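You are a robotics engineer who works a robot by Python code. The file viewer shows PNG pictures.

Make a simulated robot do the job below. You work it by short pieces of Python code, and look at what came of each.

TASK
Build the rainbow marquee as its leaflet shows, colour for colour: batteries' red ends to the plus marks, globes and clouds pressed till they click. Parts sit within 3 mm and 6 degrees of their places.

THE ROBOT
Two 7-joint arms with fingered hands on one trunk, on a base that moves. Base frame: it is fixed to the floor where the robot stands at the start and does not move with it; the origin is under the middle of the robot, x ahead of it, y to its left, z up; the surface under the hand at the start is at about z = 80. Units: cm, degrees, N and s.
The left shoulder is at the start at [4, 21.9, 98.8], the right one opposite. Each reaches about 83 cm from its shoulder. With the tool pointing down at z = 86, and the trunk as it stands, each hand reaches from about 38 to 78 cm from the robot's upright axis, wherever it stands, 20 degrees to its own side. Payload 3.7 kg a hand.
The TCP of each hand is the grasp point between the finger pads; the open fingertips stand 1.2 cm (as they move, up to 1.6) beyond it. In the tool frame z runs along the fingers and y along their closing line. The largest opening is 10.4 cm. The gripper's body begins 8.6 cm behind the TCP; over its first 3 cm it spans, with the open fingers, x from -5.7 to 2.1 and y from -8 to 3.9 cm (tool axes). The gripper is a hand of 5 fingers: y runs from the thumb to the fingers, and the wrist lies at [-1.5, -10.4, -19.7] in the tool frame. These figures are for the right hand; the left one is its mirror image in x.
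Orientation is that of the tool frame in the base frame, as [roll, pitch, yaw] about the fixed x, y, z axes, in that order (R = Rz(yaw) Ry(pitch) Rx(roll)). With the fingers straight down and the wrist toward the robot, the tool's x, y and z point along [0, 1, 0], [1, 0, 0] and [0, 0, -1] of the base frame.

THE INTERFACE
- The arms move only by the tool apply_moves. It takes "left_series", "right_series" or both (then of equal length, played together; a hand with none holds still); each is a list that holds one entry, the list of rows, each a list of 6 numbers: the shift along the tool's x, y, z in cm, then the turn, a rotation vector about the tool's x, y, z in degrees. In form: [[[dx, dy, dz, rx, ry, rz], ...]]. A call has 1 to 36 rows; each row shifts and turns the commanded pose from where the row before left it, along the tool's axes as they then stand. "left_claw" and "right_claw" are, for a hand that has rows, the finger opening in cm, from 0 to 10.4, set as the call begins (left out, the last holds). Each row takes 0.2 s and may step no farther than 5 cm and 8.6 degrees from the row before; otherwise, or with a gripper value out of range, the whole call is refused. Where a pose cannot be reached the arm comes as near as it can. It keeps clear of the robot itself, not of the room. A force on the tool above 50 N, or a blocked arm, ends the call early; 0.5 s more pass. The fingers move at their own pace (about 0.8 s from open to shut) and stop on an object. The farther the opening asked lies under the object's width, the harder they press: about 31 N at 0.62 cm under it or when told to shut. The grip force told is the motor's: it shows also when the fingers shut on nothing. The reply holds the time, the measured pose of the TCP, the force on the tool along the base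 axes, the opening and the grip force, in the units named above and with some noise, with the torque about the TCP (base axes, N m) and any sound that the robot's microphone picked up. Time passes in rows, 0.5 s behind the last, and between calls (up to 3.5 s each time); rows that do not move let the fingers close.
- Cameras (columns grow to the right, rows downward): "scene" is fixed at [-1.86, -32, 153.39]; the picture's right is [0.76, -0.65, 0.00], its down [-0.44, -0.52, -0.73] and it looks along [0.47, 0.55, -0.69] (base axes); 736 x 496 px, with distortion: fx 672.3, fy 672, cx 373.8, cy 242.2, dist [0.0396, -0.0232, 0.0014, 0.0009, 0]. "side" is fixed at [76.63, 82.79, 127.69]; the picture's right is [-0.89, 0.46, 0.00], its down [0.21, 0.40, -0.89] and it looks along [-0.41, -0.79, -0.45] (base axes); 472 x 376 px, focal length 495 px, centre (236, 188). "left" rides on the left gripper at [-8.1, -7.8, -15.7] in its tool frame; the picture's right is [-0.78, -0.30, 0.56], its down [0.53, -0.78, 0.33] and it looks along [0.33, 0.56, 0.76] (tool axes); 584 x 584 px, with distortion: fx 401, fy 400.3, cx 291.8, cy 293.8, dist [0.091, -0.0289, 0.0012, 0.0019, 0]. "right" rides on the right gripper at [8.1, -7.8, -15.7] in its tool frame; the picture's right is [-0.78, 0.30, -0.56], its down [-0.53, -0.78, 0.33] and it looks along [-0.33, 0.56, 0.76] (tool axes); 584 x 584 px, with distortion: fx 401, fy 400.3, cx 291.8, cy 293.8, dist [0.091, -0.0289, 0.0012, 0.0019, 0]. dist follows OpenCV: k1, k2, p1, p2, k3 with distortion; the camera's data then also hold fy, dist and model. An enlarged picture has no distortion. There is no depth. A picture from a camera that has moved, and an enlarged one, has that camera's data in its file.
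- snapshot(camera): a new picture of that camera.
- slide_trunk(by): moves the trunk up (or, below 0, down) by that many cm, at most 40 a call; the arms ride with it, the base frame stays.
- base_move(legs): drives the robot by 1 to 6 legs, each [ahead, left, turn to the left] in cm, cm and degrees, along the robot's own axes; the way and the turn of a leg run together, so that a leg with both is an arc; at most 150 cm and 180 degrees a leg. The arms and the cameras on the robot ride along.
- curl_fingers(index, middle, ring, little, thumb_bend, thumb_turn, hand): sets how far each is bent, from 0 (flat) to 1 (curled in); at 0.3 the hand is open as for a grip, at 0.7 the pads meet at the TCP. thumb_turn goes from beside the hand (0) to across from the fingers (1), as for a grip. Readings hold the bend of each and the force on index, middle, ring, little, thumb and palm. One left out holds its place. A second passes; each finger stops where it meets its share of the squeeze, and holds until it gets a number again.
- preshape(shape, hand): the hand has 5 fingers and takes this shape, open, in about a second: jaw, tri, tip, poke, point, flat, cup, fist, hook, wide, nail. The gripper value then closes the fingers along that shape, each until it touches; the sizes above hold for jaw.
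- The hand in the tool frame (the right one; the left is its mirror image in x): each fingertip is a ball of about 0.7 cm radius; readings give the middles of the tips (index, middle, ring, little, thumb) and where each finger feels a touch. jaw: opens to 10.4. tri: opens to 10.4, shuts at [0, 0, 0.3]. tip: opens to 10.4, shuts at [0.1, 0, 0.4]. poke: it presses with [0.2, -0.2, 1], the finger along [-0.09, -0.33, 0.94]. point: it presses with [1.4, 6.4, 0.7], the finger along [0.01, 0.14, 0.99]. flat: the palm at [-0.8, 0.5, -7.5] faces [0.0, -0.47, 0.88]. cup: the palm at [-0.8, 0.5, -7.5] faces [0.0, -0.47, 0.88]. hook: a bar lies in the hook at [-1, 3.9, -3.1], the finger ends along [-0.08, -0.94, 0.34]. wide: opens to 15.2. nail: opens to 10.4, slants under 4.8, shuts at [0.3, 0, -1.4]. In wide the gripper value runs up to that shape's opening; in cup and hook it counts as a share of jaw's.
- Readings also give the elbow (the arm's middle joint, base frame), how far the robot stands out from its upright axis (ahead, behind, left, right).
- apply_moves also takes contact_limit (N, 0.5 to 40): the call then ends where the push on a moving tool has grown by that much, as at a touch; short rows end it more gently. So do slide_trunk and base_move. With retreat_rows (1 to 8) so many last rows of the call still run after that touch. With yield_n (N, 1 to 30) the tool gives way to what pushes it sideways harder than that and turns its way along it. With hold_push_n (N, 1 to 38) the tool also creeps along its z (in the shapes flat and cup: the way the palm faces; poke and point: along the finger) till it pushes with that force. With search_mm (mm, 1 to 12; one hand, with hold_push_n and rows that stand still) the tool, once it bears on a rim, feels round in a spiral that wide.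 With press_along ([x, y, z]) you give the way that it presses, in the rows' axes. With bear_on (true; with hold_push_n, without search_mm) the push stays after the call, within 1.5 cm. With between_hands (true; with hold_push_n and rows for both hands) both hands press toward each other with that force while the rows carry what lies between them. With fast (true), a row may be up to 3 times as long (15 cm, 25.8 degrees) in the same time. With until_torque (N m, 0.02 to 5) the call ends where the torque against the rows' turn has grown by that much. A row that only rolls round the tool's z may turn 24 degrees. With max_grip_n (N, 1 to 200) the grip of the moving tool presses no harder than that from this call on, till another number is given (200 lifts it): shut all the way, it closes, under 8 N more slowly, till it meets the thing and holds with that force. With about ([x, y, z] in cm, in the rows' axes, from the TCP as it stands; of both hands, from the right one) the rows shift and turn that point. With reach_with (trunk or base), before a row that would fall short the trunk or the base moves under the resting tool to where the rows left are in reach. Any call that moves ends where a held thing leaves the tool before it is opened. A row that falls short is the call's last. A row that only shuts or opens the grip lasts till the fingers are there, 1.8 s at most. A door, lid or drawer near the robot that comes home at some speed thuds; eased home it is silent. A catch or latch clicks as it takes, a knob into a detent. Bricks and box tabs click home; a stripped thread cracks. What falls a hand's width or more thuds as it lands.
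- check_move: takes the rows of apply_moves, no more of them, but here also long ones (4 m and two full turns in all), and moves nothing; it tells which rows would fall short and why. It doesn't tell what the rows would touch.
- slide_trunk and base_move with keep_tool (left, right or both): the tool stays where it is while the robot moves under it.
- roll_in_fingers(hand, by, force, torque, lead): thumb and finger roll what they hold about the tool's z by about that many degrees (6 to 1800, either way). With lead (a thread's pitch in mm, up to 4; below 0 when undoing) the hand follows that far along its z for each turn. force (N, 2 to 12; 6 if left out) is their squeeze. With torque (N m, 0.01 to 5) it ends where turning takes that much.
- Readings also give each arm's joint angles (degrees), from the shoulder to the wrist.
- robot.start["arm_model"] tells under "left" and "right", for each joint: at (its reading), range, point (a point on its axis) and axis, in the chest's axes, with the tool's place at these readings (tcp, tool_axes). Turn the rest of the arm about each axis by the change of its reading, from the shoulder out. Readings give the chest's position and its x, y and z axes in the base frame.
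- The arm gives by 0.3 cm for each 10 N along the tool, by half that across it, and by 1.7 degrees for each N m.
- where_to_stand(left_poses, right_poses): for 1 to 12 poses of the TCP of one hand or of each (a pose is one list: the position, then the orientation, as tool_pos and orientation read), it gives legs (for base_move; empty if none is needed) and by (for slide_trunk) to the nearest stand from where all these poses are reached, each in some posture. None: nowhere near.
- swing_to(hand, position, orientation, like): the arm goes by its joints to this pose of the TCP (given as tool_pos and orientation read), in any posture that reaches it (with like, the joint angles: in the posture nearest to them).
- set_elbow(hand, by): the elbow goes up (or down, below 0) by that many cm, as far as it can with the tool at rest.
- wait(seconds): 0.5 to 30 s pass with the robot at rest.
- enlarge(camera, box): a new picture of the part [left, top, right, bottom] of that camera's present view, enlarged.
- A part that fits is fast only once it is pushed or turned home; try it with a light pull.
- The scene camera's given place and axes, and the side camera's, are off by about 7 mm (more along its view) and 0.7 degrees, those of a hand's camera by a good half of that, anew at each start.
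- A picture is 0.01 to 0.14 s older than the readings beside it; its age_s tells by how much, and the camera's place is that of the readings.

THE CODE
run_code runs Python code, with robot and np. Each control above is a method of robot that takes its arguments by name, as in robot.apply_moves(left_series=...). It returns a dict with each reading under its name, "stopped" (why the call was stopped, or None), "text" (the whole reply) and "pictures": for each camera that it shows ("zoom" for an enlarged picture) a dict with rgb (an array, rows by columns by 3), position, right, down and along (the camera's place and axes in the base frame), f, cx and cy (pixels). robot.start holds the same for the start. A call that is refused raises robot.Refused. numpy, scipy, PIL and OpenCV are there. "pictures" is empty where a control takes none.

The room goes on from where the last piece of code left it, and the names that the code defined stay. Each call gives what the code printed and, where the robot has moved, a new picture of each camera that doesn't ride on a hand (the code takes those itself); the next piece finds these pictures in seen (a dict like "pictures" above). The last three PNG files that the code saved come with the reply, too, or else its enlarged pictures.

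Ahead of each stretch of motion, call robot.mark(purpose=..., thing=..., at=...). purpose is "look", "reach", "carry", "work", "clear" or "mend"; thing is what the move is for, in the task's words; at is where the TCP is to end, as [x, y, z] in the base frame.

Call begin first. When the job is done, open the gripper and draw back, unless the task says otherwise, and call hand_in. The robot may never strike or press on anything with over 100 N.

Request:
begin()

```text
The code runs in /workdir/runs/start0.
time_s: 0.0
left_tool_pos: [40.71, 35.51, 111.08]
left_orientation: [-180.0, 0.1, 90.0]
left_ft_force: [0.7, -0.3, 0.1]
left_wrist_torque: [0.01, -0.01, 0.02]
left_width: 10.37
left_grip_force: 0.1
left_shape: jaw
left_bend: [0.3, 0.3, 0.3, 0.3, 0.3, 0.97]
left_finger forces: [0.1, 0.0, 0.0, 0.2, 0.0, 0.1]
left_fingertips: [[-0.59, 5.86, 0.32], [1.15, 5.89, 0.35], [2.82, 6.12, 0.01], [4.25, 5.69, -1.9], [-0.06, -5.88, 0.19]]
left_joint angles: [115.4, 61.3, -54.9, 95.2, 86.3, -115.2, 31.4]
left_elbow: [18.62, 48.83, 107.02]
right_tool_pos: [57.79, -10.3, 106.0]
right_orientation: [-179.8, 0.1, 90.0]
right_ft_force: [0.4, -0.7, -0.1]
right_wrist_torque: [0.01, -0.01, -0.01]
right_width: 10.37
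right_grip_force: 0.1
right_shape: jaw
right_bend: [0.3, 0.3, 0.3, 0.3, 0.3, 0.97]
right_finger forces: [0.1, 0.1, 0.1, 0.1, 0.0, 0.0]
right_fingertips: [[0.62, 5.81, 0.32], [-1.11, 5.9, 0.33], [-2.78, 5.9, 0.03], [-4.31, 5.75, -1.94], [0.05, -5.89, 0.15]]
right_joint angles: [110.2, 21.0, -68.7, 71.5, -109.9, 98.7, -134.0]
right_elbow: [32.09, -31.61, 109.81]
trunk travel left (down, up): [-22.5, 24.6]
robot x, y, heading: [-0.32, -0.35, 0.2]
stands out: [65.3, 42.8, 56.4, 39.1]
chest position: [0.13, 0.19, 98.71]
chest axes: [[1.0, 0.0, -0.0015], [0.0, 1.0, -0.0012], [0.0015, 0.0012, 1.0]]
at 0 s; pictures: scene, side
```

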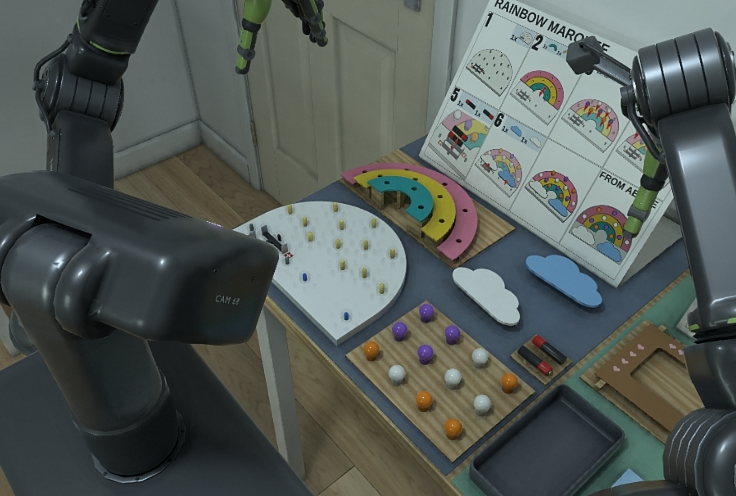

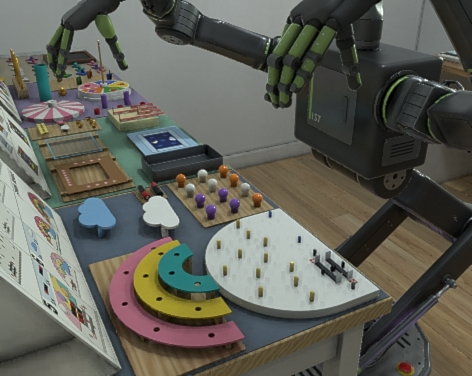

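```python
from PIL import Image
import cv2
def save(p,name):
    Image.fromarray(p['rgb']).save(name)
def zoom(cam,box,name=None):
    r=robot.enlarge(camera=cam,box=box)
    p=r['pictures']['zoom']
    if name: save(p,name)
    return p
z1=zoom('scene',[420,0,680,290],'z1.png')
z2=zoom('scene',[430,60,560,200],'z2.png')
z3=zoom('scene',[520,140,660,290],'z3.png')
print(z1['rgb'].shape, {k:v for k,v in z1.items() if k!='rgb'})
print(robot.start.keys())
print(robot.start['arm_model'])
```

```text
(499, 736, 3) {'position': array([ -1.86, -32.  , 153.39]), 'right': array([ 0.7622, -0.6473,  0.    ]), 'down': array([-0.4449, -0.5239, -0.7263]), 'along': array([ 0.4702,  0.5536, -0.6873]), 'f': 1160.2, 'cx': 87.0, 'cy': 416.6, 'age_s': 0.109}
dict_keys(['stopped', 'text', 'time_s', 'left_tool_pos', 'left_orientation', 'left_ft_force', 'left_wrist_torque', 'left_width', 'left_grip_force', 'left_shape', 'left_bend', 'left_finger forces', 'left_fingertips', 'left_joint angles', 'left_elbow', 'right_tool_pos', 'right_orientation', 'right_ft_force', 'right_wrist_torque', 'right_width', 'right_grip_force', 'right_shape', 'right_bend', 'right_finger forces', 'right_fingertips', 'right_joint angles', 'right_elbow', 'trunk travel left (down, up)', 'robot x, y, heading', 'stands out', 'chest position', 'chest axes', 'pictures', 'arm_model'])
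{'left': {'at': [115.41, 61.29, -54.88, 95.25, 86.3, -115.23, 31.4], 'range': [[-66.0, 170.0], [-23.0, 147.0], [-147.0, 147.0], [2.0, 144.0], [-164.0, 164.0], [-115.0, 115.0], [-172.0, 172.0]], 'point': [[3.86, 14.94, 0.08], [3.86, 21.79, 0.09], [7.98, 30.14, 2.07], [18.41, 48.82, 8.34], [22.71, 46.06, 16.45], [29.85, 36.66, 32.48], [33.17, 36.66, 28.09]], 'axis': [[0.0, -1.0, -0.0012], [-0.4303, -0.0011, 0.9027], [-0.4336, -0.8768, -0.2078], [0.8074, -0.2757, -0.5216], [-0.3587, 0.4725, -0.805], [-0.4154, -0.8531, -0.3156], [-0.6033, -0.0013, 0.7975]], 'slides': [False, False, False, False, False, False, False], 'tcp': [40.33, 35.19, 12.77], 'tool_axes': [[-0.0001, 1.0, 0.0015], [1.0, 0.0001, 0.0019], [0.0019, 0.0015, -1.0]]}, 'right': {'at': [110.16, 20.99, -68.71, 71.47, -109.9, 98.7, -134.0], 'range': [[-66.0, 170.0], [-23.0, 147.0], [-147.0, 147.0], [2.0, 144.0], [-164.0, 164.0], [-115.0, 115.0], [-172.0, 172.0]], 'point': [[3.86, -15.18, 0.05], [3.86, -22.04, 0.04], [12.19, -25.45, 3.11], [32.02, -31.67, 11.18], [37.83, -26.25, 16.53], [46.92, -12.11, 27.2], [50.24, -12.1, 22.81]], 'axis': [[0.0, -1.0, -0.0012], [0.346, 0.0012, -0.9382], [0.876, -0.3587, 0.3226], [-0.4444, -0.34, 0.8288], [0.4563, 0.7103, 0.536], [-0.5736, 0.6953, -0.433], [0.6034, 0.0012, -0.7974]], 'slides': [False, False, False, False, False, False, False], 'tcp': [57.4, -10.58, 7.5], 'tool_axes': [[0.0, 1.0, 0.0015], [1.0, 0.0, 0.002], [0.002, 0.0015, -1.0]]}}
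at 0 s; pictures: z1.png, z2.png, z3.png
```

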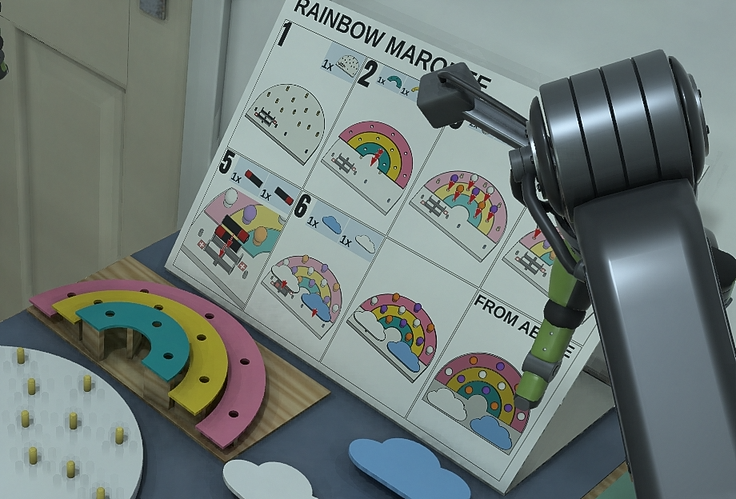

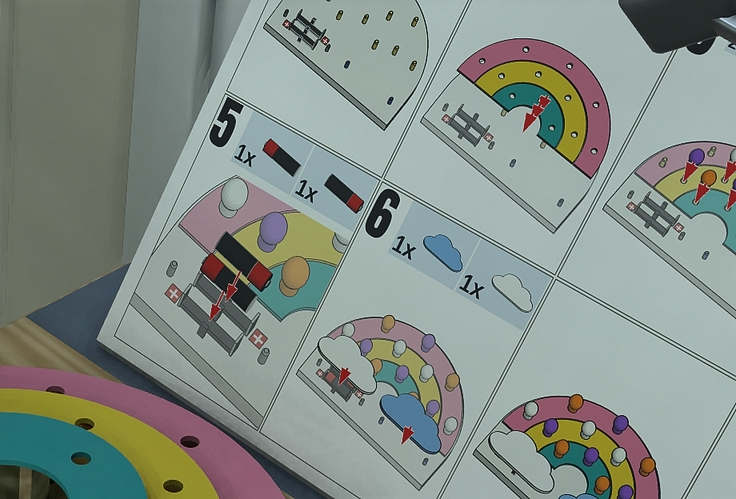

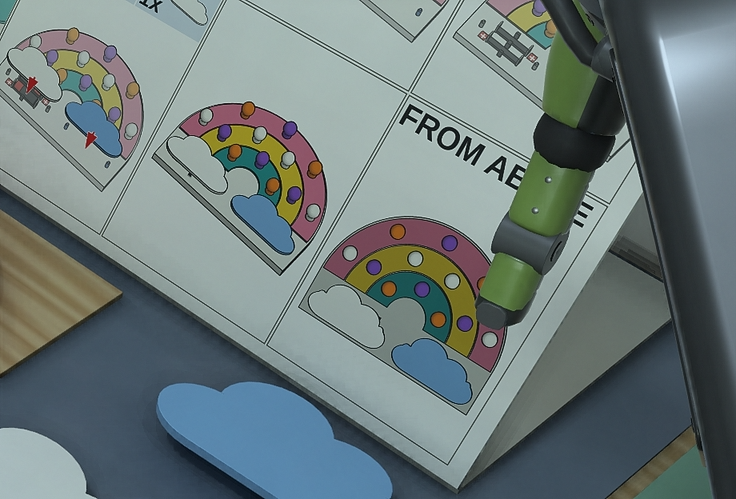

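```python
pl=robot.snapshot(camera='left')['pictures']['left']; save(pl,'l.png')
pr=robot.snapshot(camera='right')['pictures']['right']; save(pr,'r.png')
z=zoom('scene',[220,150,520,352],'z1.png')
print({k:v for k,v in pl.items() if k!='rgb'})
print({k:v for k,v in pr.items() if k!='rgb'})
```

```text
{'position': array([ 32.94,  27.38, 127.12]), 'right': array([-0.2963, -0.7765, -0.556 ]), 'down': array([-0.7771,  0.5345, -0.3321]), 'along': array([ 0.5552,  0.3337, -0.7619]), 'f': 401.0, 'cx': 291.8, 'cy': 293.8, 'fy': 400.3, 'dist': array([ 0.091 , -0.0289,  0.0012,  0.0019,  0.    ]), 'model': 'radial', 'age_s': 0.131}
{'position': array([ 49.73,  -2.25, 121.64]), 'right': array([ 0.2976, -0.7755,  0.5569]), 'down': array([-0.777 , -0.5357, -0.3306]), 'along': array([ 0.5547, -0.3343, -0.7619]), 'f': 401.0, 'cx': 291.8, 'cy': 293.8, 'fy': 400.3, 'dist': array([ 0.091 , -0.0289,  0.0012,  0.0019,  0.    ]), 'model': 'radial', 'age_s': 0.117}
at 0 s; pictures: l.png, r.png, z1.png
```

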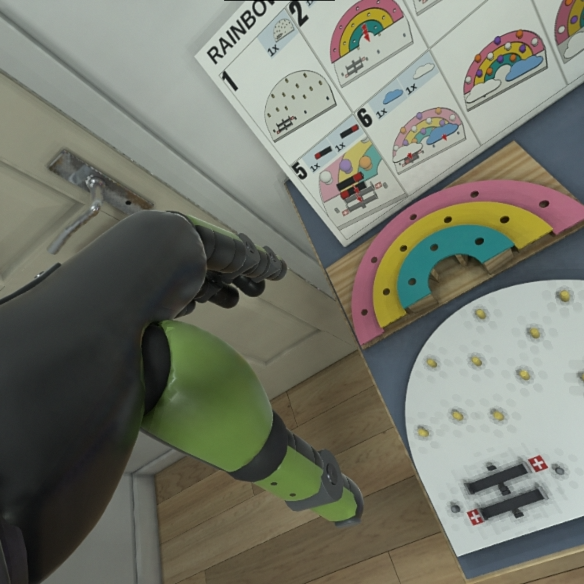

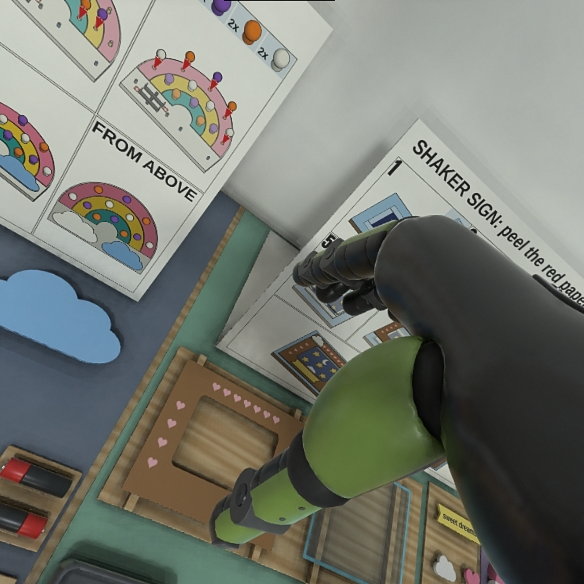

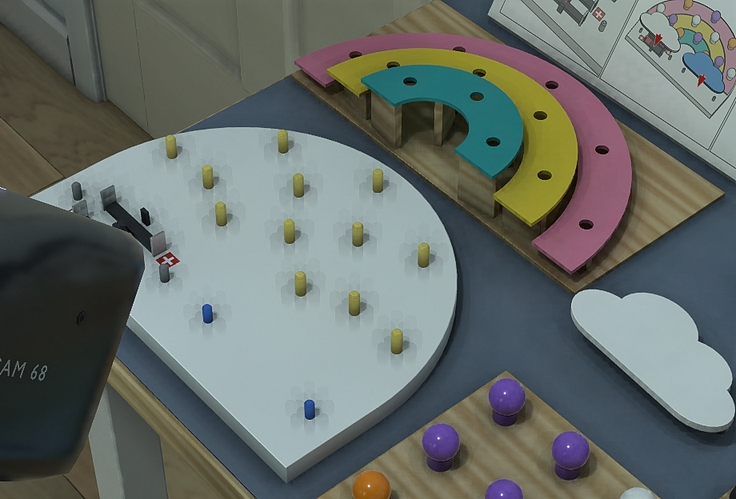

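```python
z=zoom('right',[30,150,190,310],'z1.png')
z=zoom('right',[100,0,320,190],'z2.png')
z=zoom('right',[0,0,140,140],'z3.png')
```

```text
at 0 s; pictures: z1.png, z2.png, z3.png
```

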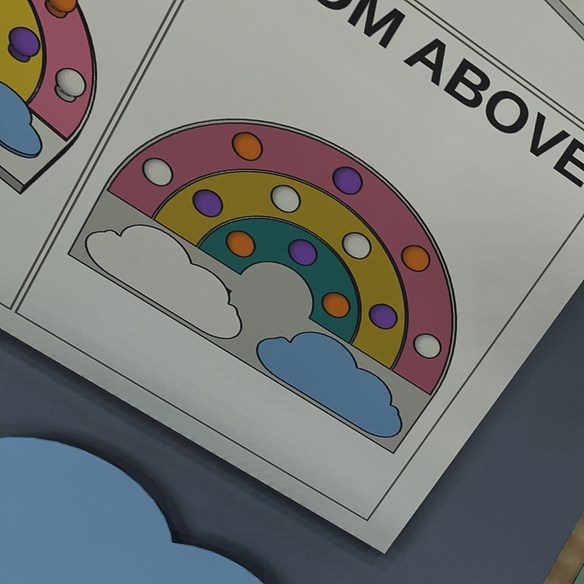

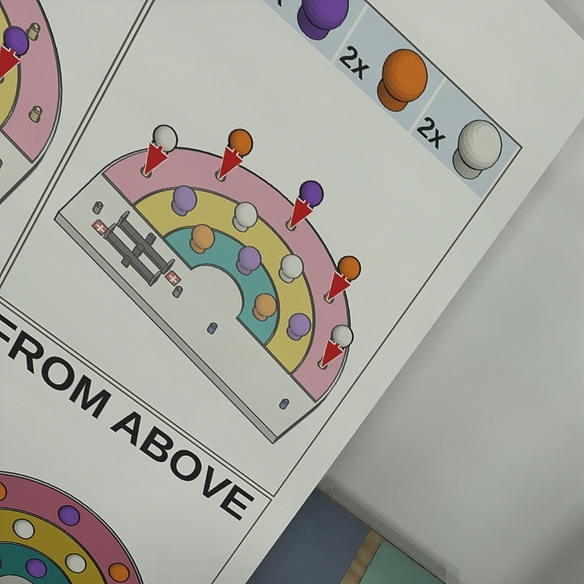

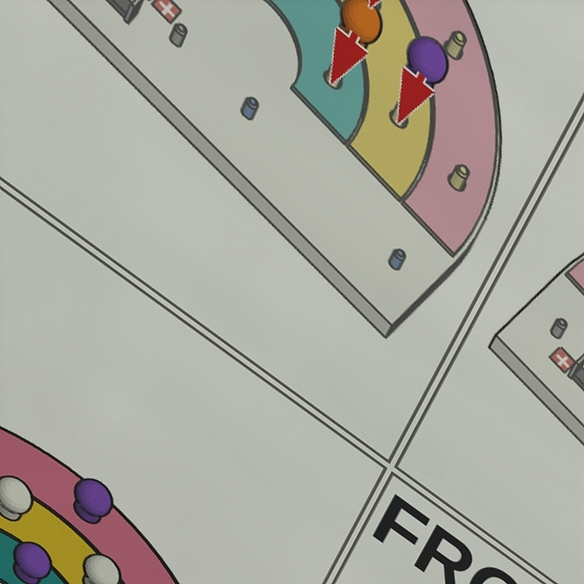

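```python
z=zoom('scene',[495,25,625,145],'z1.png')
z=zoom('left',[290,120,420,250],'z2.png')
z=zoom('left',[250,0,440,130],'z3.png')
```

```text
at 0 s; pictures: z1.png, z2.png, z3.png
```

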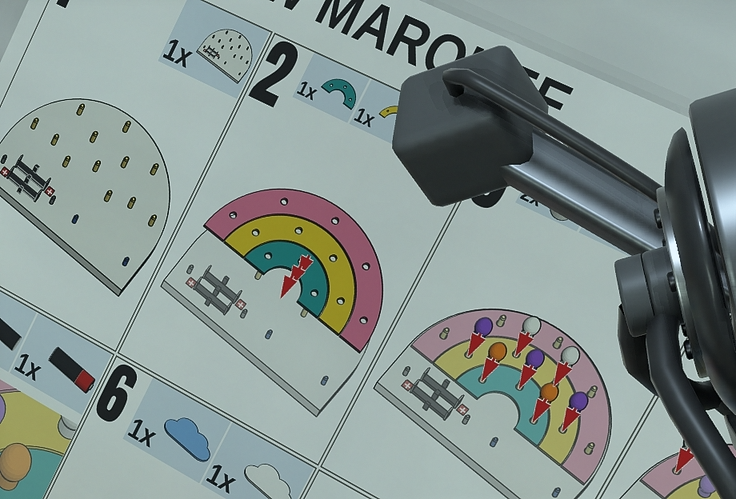

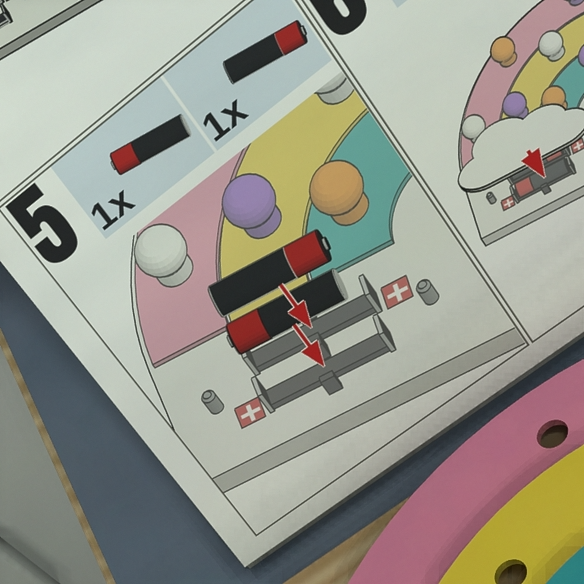

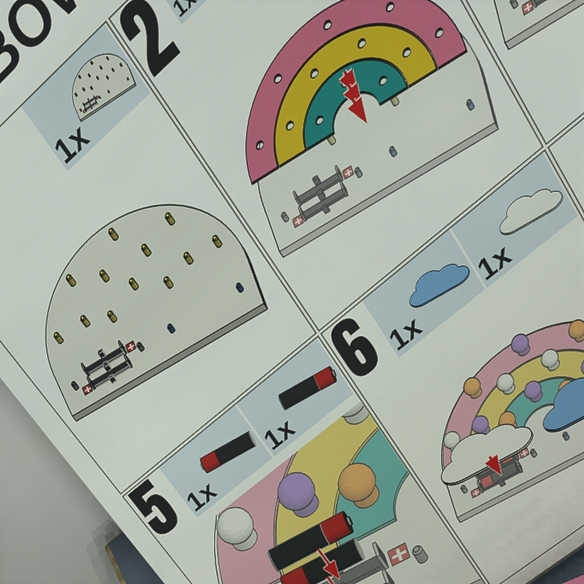

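```python
z=zoom('side',[85,225,260,360],'z1.png')
z=zoom('side',[195,195,400,335],'z2.png')
z=zoom('side',[65,160,280,250],'z3.png')
```

```text
at 0 s; pictures: z1.png, z2.png, z3.png
```

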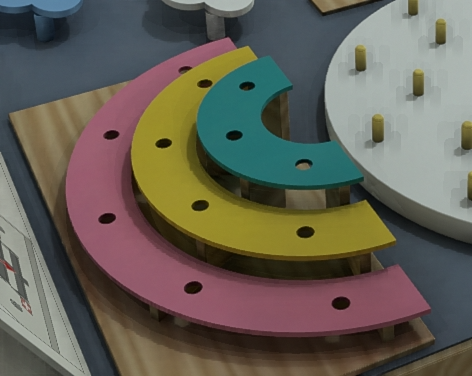

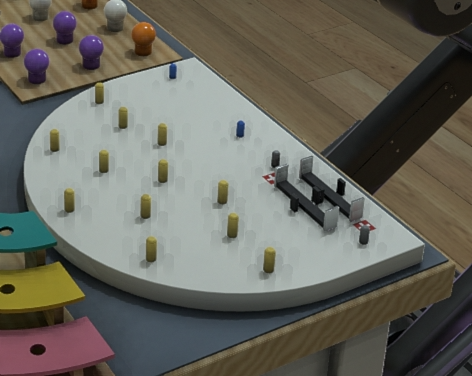

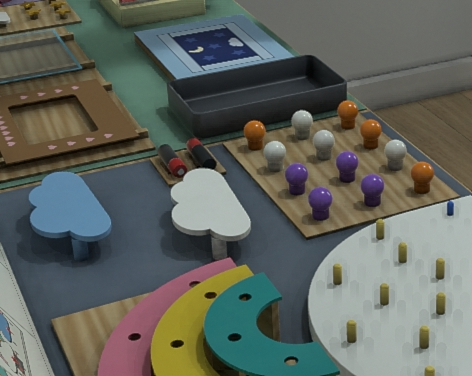

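```python
import pickle,os
from scipy.spatial.transform import Rotation as Rot
from scipy.optimize import least_squares
Z={}
Z['sc_glob']=zoom('scene',[340,290,545,470],'z1.png')
Z['sc_cloud']=zoom('scene',[440,240,620,340],'z2.png')
Z['sc_batt']=zoom('scene',[490,320,610,400],'z3.png')
def info(p): return {k:v for k,v in p.items() if k!='rgb'}
for k in Z: print(k,info(Z[k]))
```

```text
sc_glob {'position': array([ -1.86, -32.  , 153.39]), 'right': array([ 0.7622, -0.6473,  0.    ]), 'down': array([-0.4449, -0.5239, -0.7263]), 'along': array([ 0.4702,  0.5536, -0.6873]), 'f': 1874.1, 'cx': 177.2, 'cy': -132.7, 'age_s': 0.109}
sc_cloud {'position': array([ -1.86, -32.  , 153.39]), 'right': array([ 0.7622, -0.6473,  0.    ]), 'down': array([-0.4449, -0.5239, -0.7263]), 'along': array([ 0.4702,  0.5536, -0.6873]), 'f': 2768.1, 'cx': -272.0, 'cy': 53.1, 'age_s': 0.109}
sc_batt {'position': array([ -1.86, -32.  , 153.39]), 'right': array([ 0.7622, -0.6473,  0.    ]), 'down': array([-0.4449, -0.5239, -0.7263]), 'along': array([ 0.4702,  0.5536, -0.6873]), 'f': 4155.0, 'cx': -714.9, 'cy': -474.7, 'age_s': 0.109}
at 0 s; pictures: z1.png, z2.png, z3.png
```

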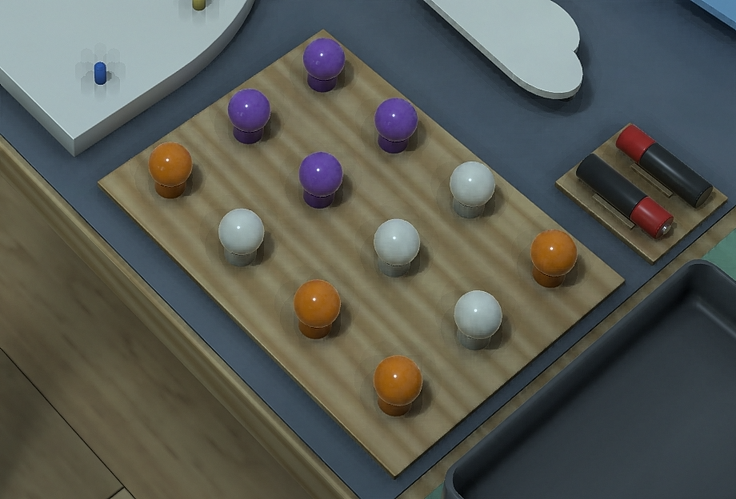

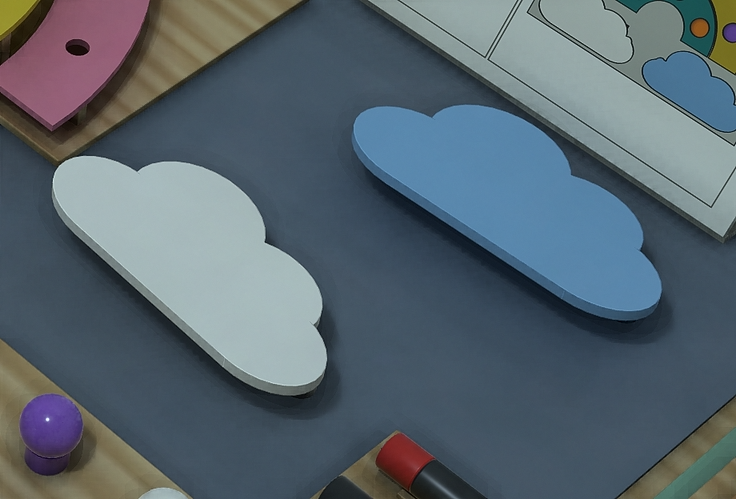

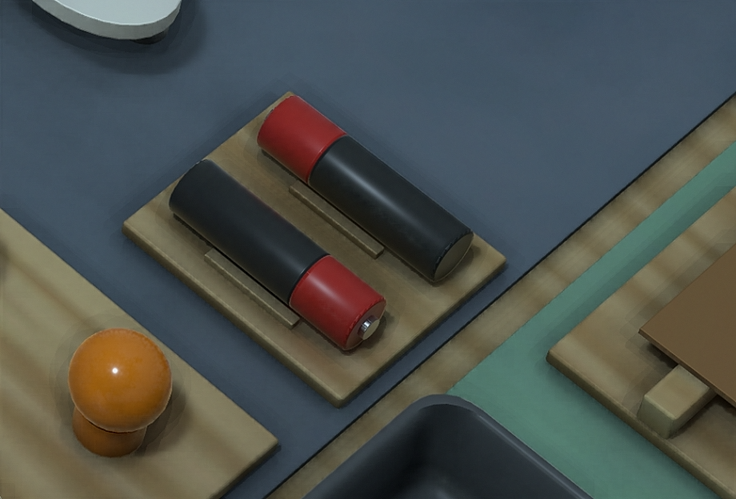

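```python
Z['l_arc']=zoom('left',[330,120,584,374],'z1.png')
Z['l_base']=zoom('left',[390,270,584,464],'z2.png')
Z['l_hold']=zoom('left',[434,420,584,570],'z3.png')
for k in ['l_arc','l_base','l_hold']: print(k,info(Z[k]))
```

```text
l_arc {'position': array([ 32.94,  27.38, 127.12]), 'right': array([-0.2963, -0.7765, -0.556 ]), 'down': array([-0.7771,  0.5345, -0.3321]), 'along': array([ 0.5552,  0.3337, -0.7619]), 'f': 931.4, 'cx': -75.4, 'cy': 398.2, 'age_s': 0.131}
l_base {'position': array([ 32.94,  27.38, 127.12]), 'right': array([-0.2963, -0.7765, -0.556 ]), 'down': array([-0.7771,  0.5345, -0.3321]), 'along': array([ 0.5552,  0.3337, -0.7619]), 'f': 1229.1, 'cx': -285.2, 'cy': 72.6, 'age_s': 0.131}
l_hold {'position': array([ 32.94,  27.38, 127.12]), 'right': array([-0.2963, -0.7765, -0.556 ]), 'down': array([-0.7771,  0.5345, -0.3321]), 'along': array([ 0.5552,  0.3337, -0.7619]), 'f': 1624.9, 'cx': -548.2, 'cy': -488.6, 'age_s': 0.131}
at 0 s; pictures: z1.png, z2.png, z3.png
```

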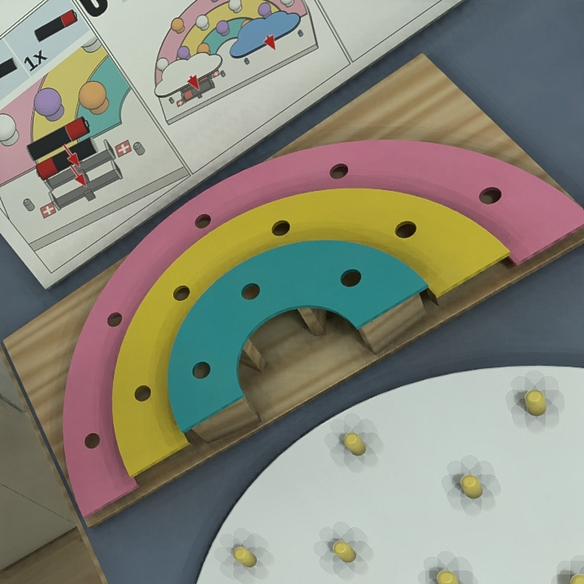

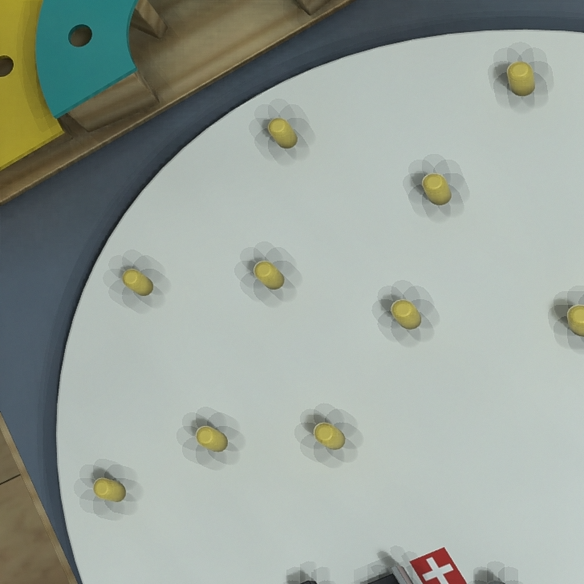

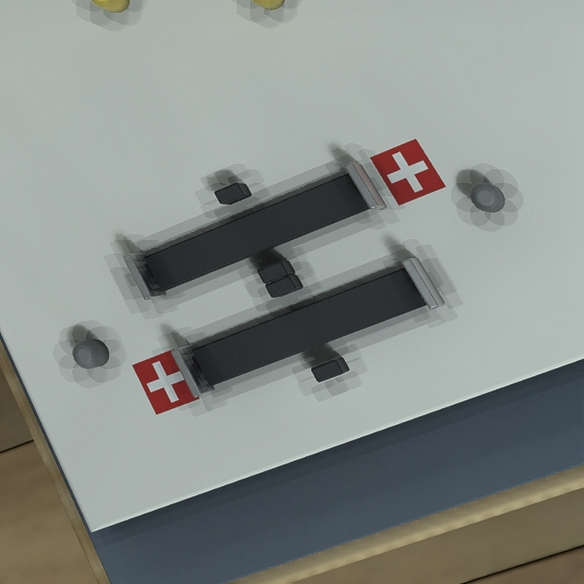

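```python
def camR(p): return np.array([p['right'],p['down'],p['along']],float)
def ray(p,uv):
    uv=np.asarray(uv,float)
    fy=p.get('fy',p['f'])
    if p.get('dist') is not None:
        K=np.array([[p['f'],0,p['cx']],[0,fy,p['cy']],[0,0,1]])
        n=cv2.undistortPoints(uv.reshape(1,1,2),K,np.array(p['dist'],float))[0,0]
    else: n=np.array([(uv[0]-p['cx'])/p['f'],(uv[1]-p['cy'])/fy])
    d=camR(p).T@np.array([n[0],n[1],1.]); return np.array(p['position'],float),d/np.linalg.norm(d)
def proj(p,X):
    X=np.atleast_2d(X); c=(X-p['position'])@camR(p).T
    x=c[:,0]/c[:,2]; y=c[:,1]/c[:,2]
    if p.get('dist') is not None:
        k1,k2,p1,p2,k3=p['dist']; r2=x*x+y*y; s=1+k1*r2+k2*r2*r2+k3*r2**3
        x,y=x*s+2*p1*x*y+p2*(r2+2*x*x), y*s+p1*(r2+2*y*y)+2*p2*x*y
    return np.c_[p['f']*x+p['cx'],p.get('fy',p['f'])*y+p['cy']]
def onz(p,uv,z):
    o,d=ray(p,uv); return o+d*(z-o[2])/d[2]
def tri(obs):
    A=np.zeros((3,3));b=np.zeros(3);rs=[]
    for p,uv in obs:
        o,d=ray(p,uv);M=np.eye(3)-np.outer(d,d);A+=M;b+=M@o;rs.append((o,M))
    X=np.linalg.solve(A,b); return X,[round(float(np.linalg.norm(M@(X-o))),2) for o,M in rs]
np.set_printoptions(precision=2,suppress=True,linewidth=160)
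Z['sc_base']=zoom('scene',[240,190,410,305],'z1.png')
Z['sc_arc']=zoom('scene',[335,150,500,262],'z2.png')
Z['si_base']=zoom('side',[200,200,360,327],'z3.png')
Z['si_arc']=zoom('side',[100,228,250,348])
Z['si_glob']=zoom('side',[165,150,280,242])
Z['si_cloud']=zoom('side',[70,165,190,261])
for k in ['si_arc','si_glob','si_cloud']: save(Z[k],'/tmp/'+k+'.png')
print(os.getcwd())
```

```text
/workdir/runs/start0
at 0 s; pictures: si_arc.png, si_glob.png, si_cloud.png
```

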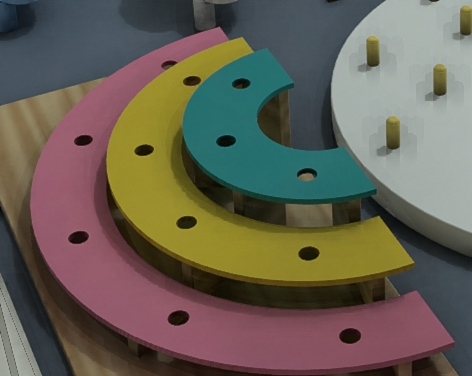

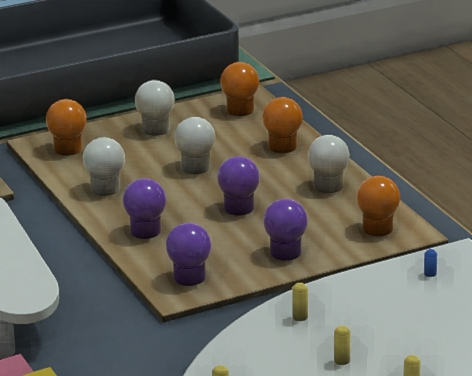

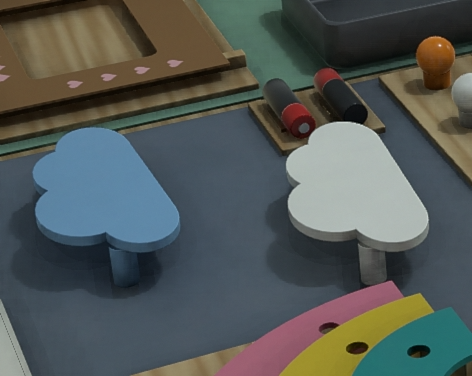

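```python
save(Z['sc_base'],'z1.png');save(Z['sc_arc'],'z2.png');save(Z['si_base'],'z3.png')
```

```text
at 0 s; pictures: z1.png, z2.png, z3.png
```

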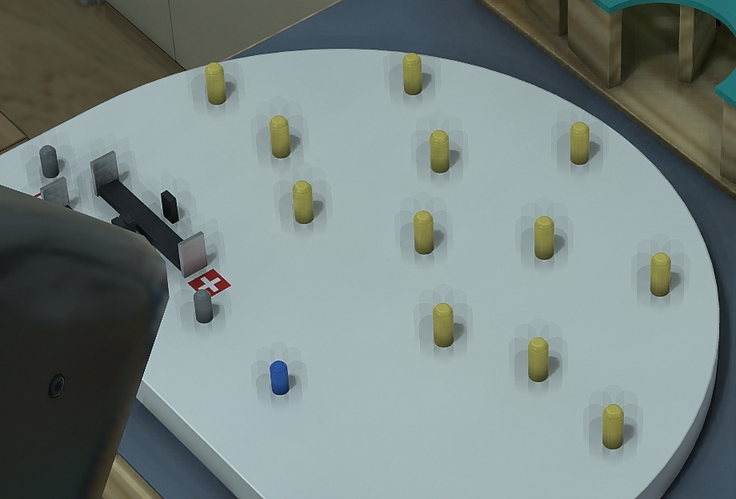

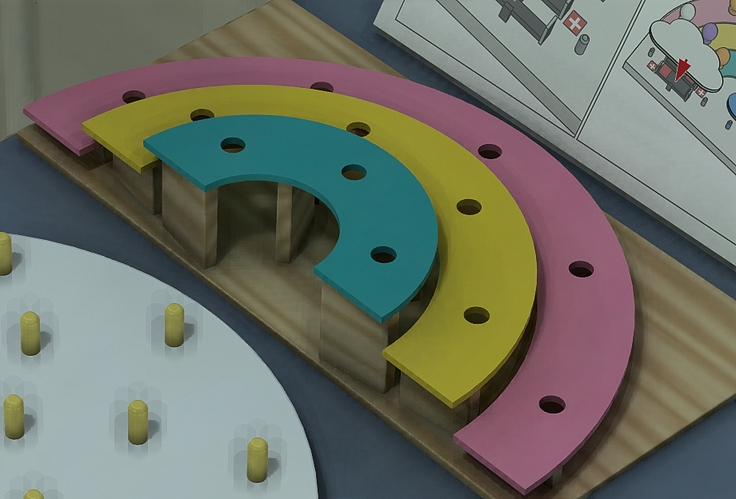

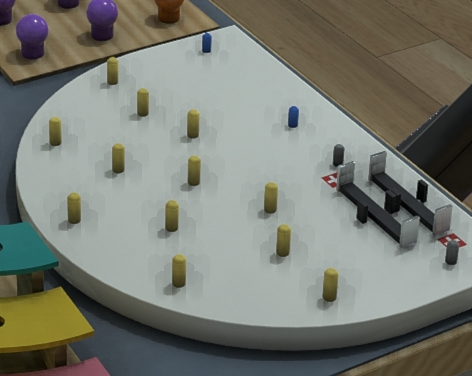

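```python
obs={}
def add(key,d):
    for n,uv in d.items(): obs.setdefault(n,[]).append((key,np.array(uv,float)))
pegs_sc=dict(P1=(215,83),P2=(412,74),P3=(579,143),P4=(660,274),P5=(612,426),Y1=(280,136),Y2=(439,151),Y3=(544,237),Y4=(538,359),T1=(302,202),T2=(423,232),T3=(443,324))
pegs_si=dict(P1=(330,284),P2=(179,271),P3=(74,208),P4=(55,131),P5=(112,71),Y1=(283,240),Y2=(172,215),Y3=(118,158),Y4=(143,102),T1=(271,197),T2=(194,171),T3=(193,124))
pegs_l=dict(P1=(109,489),P2=(138,281),P3=(282,133),P4=(520,78),Y1=(211,438),Y2=(268,275),Y3=(436,189),T1=(329,435),T2=(405,314))
def blob(p,uv,maskf,R=35):
    im=p['rgb']; u,v=int(uv[0]),int(uv[1])
    m=maskf(im).astype(np.uint8)
    m=cv2.morphologyEx(m,cv2.MORPH_CLOSE,np.ones((3,3),np.uint8))
    n,lab,st,ce=cv2.connectedComponentsWithStats(m)
    best=None
    for i in range(1,n):
        if st[i,4]<15: continue
        d=np.linalg.norm(ce[i]-uv)
        if d<R and (best is None or d<best[0]): best=(d,i)
    if best is None: return None
    mm=(lab==best[1]).astype(np.uint8)
    cs,_=cv2.findContours(mm,cv2.RETR_EXTERNAL,cv2.CHAIN_APPROX_NONE)
    mm[:]=0; cv2.drawContours(mm,cs,-1,1,-1)
    ys,xs=np.nonzero(mm)
    return np.array([xs.mean(),ys.mean()]),len(xs),(xs.min(),xs.max(),ys.min(),ys.max())
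def yel(im):
    f=im.astype(float); return ((f[...,0]+f[...,1])/2-f[...,2])/(f.sum(2)/3+10)>0.25
for key,d in (('sc_base',pegs_sc),('si_base',pegs_si),('l_base',pegs_l)):
    dd={}
    for n,uv in d.items():
        b=blob(Z[key],np.array(uv),yel,10)
        print(key,n,uv,b)
        dd['peg'+n]=b[0] if b is not None and b[1]<1500 else uv
    add(key,dd)
add('sc_arc',{'h'+k:v for k,v in dict(P3=(490,151),P4=(581,269),P5=(552,404),Y3=(469,207),Y4=(477,315),T1=(233,145),T2=(354,172),T3=(384,254)).items()})
add('si_arc',{'h'+k:v for k,v in dict(P1=(350,336),P2=(178,318),P3=(78,237),P4=(83,140),Y1=(309,253),Y2=(186,222),Y3=(144,150),Y4=(192,80),T1=(307,174),T2=(226,141),T3=(241,83)).items()})
add('l_arc',{'h'+k:v for k,v in dict(P1=(92,440),P2=(114,319),P3=(203,220),P4=(339,171),P5=(490,195),Y1=(143,393),Y2=(181,293),Y3=(281,228),Y4=(406,229),T1=(201,370),T2=(250,291),T3=(351,278)).items()})
# globes: g<row from far (0) to near (2)><col from left(0) to right(3)>
add('sc_glob',dict(g00=(324,59),g01=(396,119),g02=(472,183),g03=(554,252),g10=(249,109),g11=(321,173),g12=(397,241),g13=(478,313),g20=(170,164),g21=(241,230),g22=(317,302),g23=(398,379)))
add('si_glob',dict(g00=(188,245),g01=(144,199),g02=(104,158),g03=(66,118),g10=(285,220),g11=(238,177),g12=(195,136),g13=(155,99),g20=(378,197),g21=(329,155),g22=(282,116),g23=(239,81)))
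for n,o in obs.items():
    if len(o)>1: print(n,*tri([(Z[k],uv) for k,uv in o]))
```

```text
sc_base P1 (215, 83) (array([215.02,  82.64]), 703, (np.int64(205), np.int64(225), np.int64(61), np.int64(103)))
sc_base P2 (412, 74) (array([411.97,  73.53]), 684, (np.int64(403), np.int64(421), np.int64(53), np.int64(94)))
sc_base P3 (579, 143) (array([579.35, 142.76]), 700, (np.int64(570), np.int64(588), np.int64(122), np.int64(163)))
sc_base P4 (660, 274) (array([659.94, 273.91]), 751, (np.int64(651), np.int64(670), np.int64(253), np.int64(295)))
sc_base P5 (612, 426) (array([612.42, 426.11]), 808, (np.int64(603), np.int64(623), np.int64(404), np.int64(448)))
sc_base Y1 (280, 136) (array([279.55, 136.52]), 703, (np.int64(270), np.int64(289), np.int64(116), np.int64(157)))
sc_base Y2 (439, 151) (array([439.23, 150.94]), 710, (np.int64(430), np.int64(448), np.int64(130), np.int64(172)))
sc_base Y3 (544, 237) (array([543.84, 237.27]), 741, (np.int64(535), np.int64(553), np.int64(216), np.int64(258)))
sc_base Y4 (538, 359) (array([537.71, 359.02]), 785, (np.int64(528), np.int64(547), np.int64(337), np.int64(381)))
sc_base T1 (302, 202) (array([302.74, 201.72]), 730, (np.int64(293), np.int64(312), np.int64(181), np.int64(223)))
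sc_base T2 (423, 232) (array([423.24, 232.01]), 730, (np.int64(414), np.int64(432), np.int64(211), np.int64(253)))
sc_base T3 (443, 324) (array([442.87, 324.55]), 773, (np.int64(433), np.int64(452), np.int64(303), np.int64(346)))
si_base P1 (330, 284) (array([329.99, 284.19]), 408, (np.int64(323), np.int64(337), np.int64(268), np.int64(300)))
si_base P2 (179, 271) (array([178.68, 270.15]), 392, (np.int64(172), np.int64(185), np.int64(254), np.int64(286)))
si_base P3 (74, 208) (array([ 73.68, 207.52]), 342, (np.int64(68), np.int64(80), np.int64(193), np.int64(222)))
si_base P4 (55, 131) (array([ 54.77, 130.59]), 301, (np.int64(49), np.int64(60), np.int64(117), np.int64(144)))
si_base P5 (112, 71) None
si_base Y1 (283, 240) (array([283.04, 239.62]), 379, (np.int64(277), np.int64(290), np.int64(224), np.int64(255)))
si_base Y2 (172, 215) (array([171.57, 215.13]), 353, (np.int64(166), np.int64(178), np.int64(200), np.int64(230)))
si_base Y3 (118, 158) (array([117.88, 157.65]), 305, (np.int64(112), np.int64(123), np.int64(144), np.int64(172)))
si_base Y4 (143, 102) (array([142.55, 101.59]), 276, (np.int64(137), np.int64(148), np.int64(88), np.int64(115)))
si_base T1 (271, 197) (array([270.45, 196.97]), 340, (np.int64(265), np.int64(277), np.int64(182), np.int64(212)))
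si_base T2 (194, 171) (array([193.54, 169.85]), 316, (np.int64(188), np.int64(199), np.int64(156), np.int64(184)))
si_base T3 (193, 124) (array([192.9 , 123.19]), 288, (np.int64(188), np.int64(198), np.int64(109), np.int64(137)))
l_base P1 (109, 489) (array([108.78, 489.43]), 558, (np.int64(94), np.int64(124), np.int64(478), np.int64(500)))
l_base P2 (138, 281) (array([137.16, 281.78]), 529, (np.int64(123), np.int64(152), np.int64(269), np.int64(294)))
l_base P3 (282, 133) (array([282.09, 132.53]), 587, (np.int64(268), np.int64(296), np.int64(118), np.int64(147)))
l_base P4 (520, 78) (array([520.7 ,  78.09]), 729, (np.int64(507), np.int64(533), np.int64(62), np.int64(95)))
l_base Y1 (211, 438) (array([211.25, 438.55]), 548, (np.int64(196), np.int64(226), np.int64(427), np.int64(450)))
l_base Y2 (268, 275) (array([268.69, 274.77]), 549, (np.int64(255), np.int64(283), np.int64(261), np.int64(288)))
l_base Y3 (436, 189) (array([436.45, 188.61]), 633, (np.int64(423), np.int64(450), np.int64(174), np.int64(204)))
l_base T1 (329, 435) (array([329.01, 435.75]), 565, (np.int64(314), np.int64(344), np.int64(423), np.int64(448)))
l_base T2 (405, 314) (array([405.82, 313.81]), 595, (np.int64(392), np.int64(420), np.int64(300), np.int64(328)))
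pegP1 [41.2  38.74 83.08] [0.51, 0.39, 0.22]
pegP2 [47.06 34.49 83.06] [0.47, 0.39, 0.24]
pegP3 [49.3  27.62 83.05] [0.41, 0.4, 0.23]
pegP4 [47.05 20.73 83.05] [0.36, 0.4, 0.18]
pegP5 [41.29 16.56 83.02] [0.36, 0.36]
pegY1 [41.26 34.84 83.08] [0.47, 0.39, 0.18]
pegY2 [45.17 30.52 83.07] [0.43, 0.39, 0.2]
pegY3 [45.17 24.69 83.05] [0.39, 0.39, 0.18]
pegY4 [41.35 20.46 83.05] [0.36, 0.36]
pegT1 [39.85 31.54 83.08] [0.45, 0.38, 0.15]
pegT2 [42.14 27.59 83.07] [0.42, 0.39, 0.15]
pegT3 [39.93 23.76 83.06] [0.37, 0.37]
hP3 [64.91 27.64 82.65] [0.42, 0.37, 0.39]
hP4 [62.65 20.77 82.62] [0.36, 0.38, 0.35]
hP5 [56.29 16.48 83.12] [0.0, 0.0]
hY3 [60.77 24.72 84.01] [0.38, 0.38, 0.34]
hY4 [56.85 20.37 84.04] [0.33, 0.37, 0.29]
hT1 [55.47 31.59 85.43] [0.43, 0.38, 0.3]
hT2 [57.76 27.65 85.41] [0.39, 0.37, 0.31]
hT3 [55.46 23.67 85.43] [0.36, 0.38, 0.29]
hP1 [56.95 38.47 82.27] [0.13, 0.13]
hP2 [62.83 34.21 82.23] [0.15, 0.15]
hY1 [56.99 34.56 83.66] [0.15, 0.15]
hY2 [60.93 30.23 83.65] [0.19, 0.19]
g00 [43.34  9.5  82.83] [0.33, 0.33]
g01 [43.33  4.52 82.86] [0.31, 0.31]
g02 [43.33 -0.42 82.83] [0.29, 0.29]
g03 [43.31 -5.47 82.87] [0.3, 0.3]
g10 [38.35  9.49 82.89] [0.33, 0.33]
g11 [38.36  4.5  82.86] [0.31, 0.31]
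g12 [38.32 -0.5  82.89] [0.3, 0.3]
g13 [38.32 -5.46 82.89] [0.29, 0.29]
g20 [33.32  9.43 82.86] [0.34, 0.34]
g21 [33.33  4.48 82.9 ] [0.31, 0.31]
g22 [33.35 -0.53 82.91] [0.32, 0.32]
g23 [33.36 -5.52 82.86] [0.32, 0.32]
at 0 s; pictures: none, as the robot has not moved
```

```python
for i in range(4):
    r=robot.snapshot(camera='left')
    print(r['text'] if i==0 else '', r.get('left_tool_pos'), r.get('left_orientation'), r['pictures']['left']['position'], r['pictures']['left']['along'].tolist())
print(r.keys())
for P in ([33.3,-5.5,83],[33.3,9.5,83],[43.3,-5.5,83],[62,0,83],[65,27.6,83],[33,35,83],[41,38.7,84]):
    for yaw in (90,45,0):
        try:
            w=robot.where_to_stand(left_poses=[P+[180,0,yaw]])
            print(P,yaw,w['text'])
        except Exception as e: print(P,yaw,e)
```

```text
taken None None [ 32.94  27.38 127.12] [0.5552, 0.3337, -0.7619]
 None None [ 32.94  27.38 127.12] [0.5552, 0.3337, -0.7619]
 None None [ 32.94  27.38 127.12] [0.5552, 0.3337, -0.7619]
 None None [ 32.94  27.38 127.12] [0.5552, 0.3337, -0.7619]
dict_keys(['stopped', 'text', 'taken', 'pictures'])
[33.3, -5.5, 83] 90 legs: []
by: 0.0
[33.3, -5.5, 83] 45 legs: []
by: 0.0
[33.3, -5.5, 83] 0 legs: []
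by: 0.0
[33.3, 9.5, 83] 90 legs: []
by: -10.0
[33.3, 9.5, 83] 45 legs: []
by: 0.0
[33.3, 9.5, 83] 0 legs: []
by: 0.0
[43.3, -5.5, 83] 90 legs: []
by: 0.0
[43.3, -5.5, 83] 45 legs: []
by: 0.0
[43.3, -5.5, 83] 0 legs: []
by: 0.0
[62, 0, 83] 90 legs: [[7.5, 0.0, 0.0]]
by: 0.0
[62, 0, 83] 45 legs: [[7.5, 0.0, 0.0]]
by: 0.0
[62, 0, 83] 0 legs: [[15.0, 0.0, 0.0]]
by: 0.0
[65, 27.6, 83] 90 legs: [[7.5, 0.0, 0.0]]
by: 0.0
[65, 27.6, 83] 45 legs: [[7.5, 7.5, 0.0]]
by: 0.0
[65, 27.6, 83] 0 legs: [[15.0, 7.5, 0.0]]
by: 0.0
[33, 35, 83] 90 legs: []
by: 0.0
[33, 35, 83] 45 legs: []
by: 0.0
[33, 35, 83] 0 legs: []
by: 0.0
[41, 38.7, 84] 90 legs: []
by: 0.0
[41, 38.7, 84] 45 legs: []
by: 0.0
[41, 38.7, 84] 0 legs: []
by: 0.0
at 0 s; pictures: scene, side
```

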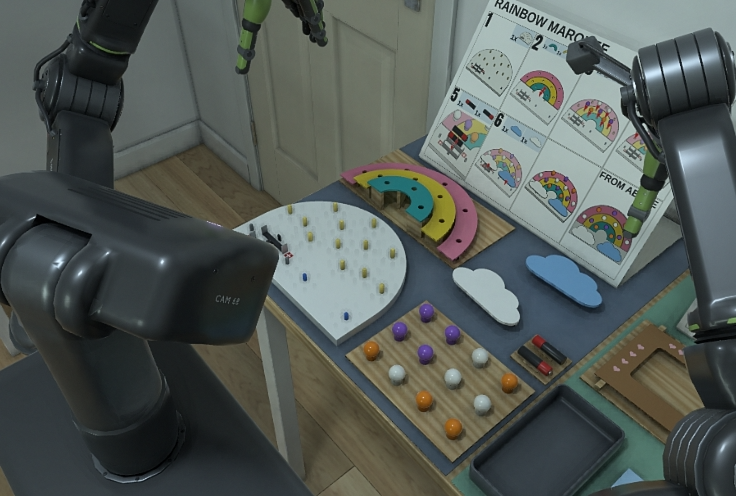

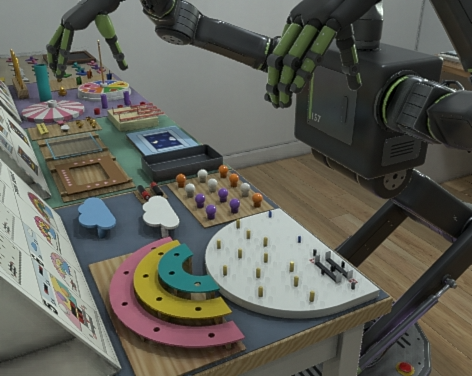

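```python
def Rm(o): return Rot.from_euler('xyz',o,degrees=True).as_matrix()
def Rz(a): return Rot.from_euler('z',a,degrees=True).as_matrix()
R0=Rm([180,0,90])
def RY(dyaw): return Rz(dyaw)@R0
last=robot.start
CMD={'left':[np.array(last['left_tool_pos'],float),R0.copy()],'right':[np.array(last['right_tool_pos'],float),R0.copy()]}
def rows_from(p,R,poses):
    rows=[]
    for q,Q in poses:
        d=R.T@(np.asarray(q,float)-p); rv=Rot.from_matrix(R.T@Q).as_rotvec(degrees=True)
        rows.append([float(x) for x in np.r_[d,rv]]); p,R=np.asarray(q,float),Q
    return rows
def chk(hand,poses):
    rows=rows_from(*CMD[hand],poses)
    return robot.check_move(**{hand+'_series':[rows]})
for P,dy in (([57.7,27.6,85.4],0),([61.4,27.6,84],0),([65,27.6,82.6],0),([42,27.6,83],0),([33.3,-5.5,83],0),([33.3,-5.5,83],-45),([33.3,9.5,83],0),([33.3,9.5,83],-45),([33,35,83],0),([52,4,83],0),([62,2,83],0)):
    P=np.array(P,float)
    r=chk('left',[(P+[0,0,8],RY(dy)),(P,RY(dy))])
    print(P,dy,r['text'])
```

```text
[57.7 27.6 85.4] 0 every row is in reach
left fingertips at the last pose, as now bent (base frame): [[63.3, 26.8, 85.4], [63.4, 28.5, 85.3], [63.5, 30.2, 85.7], [63.2, 31.7, 87.6], [51.6, 27.4, 85.5]]
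[61.4 27.6 84. ] 0 every row is in reach
left fingertips at the last pose, as now bent (base frame): [[67.0, 26.8, 84.0], [67.1, 28.5, 83.9], [67.2, 30.2, 84.3], [66.9, 31.7, 86.2], [55.3, 27.4, 84.1]]
[65.  27.6 82.6] 0 every row is in reach
left fingertips at the last pose, as now bent (base frame): [[70.6, 26.8, 82.6], [70.7, 28.5, 82.5], [70.8, 30.2, 82.9], [70.5, 31.7, 84.8], [58.9, 27.4, 82.7]]
[42.  27.6 83. ] 0 every row is in reach
left fingertips at the last pose, as now bent (base frame): [[47.6, 26.8, 83.0], [47.7, 28.5, 82.9], [47.8, 30.2, 83.3], [47.5, 31.7, 85.2], [35.9, 27.4, 83.1]]
[33.3 -5.5 83. ] 0 every row is in reach
left fingertips at the last pose, as now bent (base frame): [[38.9, -6.3, 83.0], [39.0, -4.6, 82.9], [39.1, -2.9, 83.3], [38.8, -1.4, 85.2], [27.2, -5.7, 83.1]]
[33.3 -5.5 83. ] -45 every row is in reach
left fingertips at the last pose, as now bent (base frame): [[36.8, -10.2, 83.0], [38.1, -9.1, 82.9], [39.4, -7.9, 83.3], [40.2, -6.6, 85.2], [29.0, -1.5, 83.1]]
[33.3  9.5 83. ] 0 left hand would fall short: row 2 (row 2: joint 4 at its end (1 is at the shoulder); short by 2.1 cm and 0.0 degrees; the last pose is in reach with the trunk moved by -5.0 cm; with reach_with the robot looks for a place from which the rows are in reach)
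left fingertips at the last pose, as now bent (base frame): [[38.9, 8.7, 83.0], [39.0, 10.4, 82.9], [39.1, 12.1, 83.3], [38.8, 13.6, 85.2], [27.2, 9.3, 83.1]]
[33.3  9.5 83. ] -45 every row is in reach
left fingertips at the last pose, as now bent (base frame): [[36.8, 4.8, 83.0], [38.1, 5.9, 82.9], [39.4, 7.1, 83.3], [40.2, 8.4, 85.2], [29.0, 13.5, 83.1]]
[33. 35. 83.] 0 every row is in reach
left fingertips at the last pose, as now bent (base frame): [[38.6, 34.2, 83.0], [38.7, 35.9, 82.9], [38.8, 37.6, 83.3], [38.5, 39.1, 85.2], [26.9, 34.8, 83.1]]
[52.  4. 83.] 0 every row is in reach
left fingertips at the last pose, as now bent (base frame): [[57.6, 3.2, 83.0], [57.7, 4.9, 82.9], [57.8, 6.6, 83.3], [57.5, 8.1, 85.2], [45.9, 3.8, 83.1]]
[62.  2. 83.] 0 every row is in reach
left fingertips at the last pose, as now bent (base frame): [[67.6, 1.2, 83.0], [67.7, 2.9, 82.9], [67.8, 4.6, 83.3], [67.5, 6.1, 85.2], [55.9, 1.8, 83.1]]
at 0 s; pictures: scene, side
```

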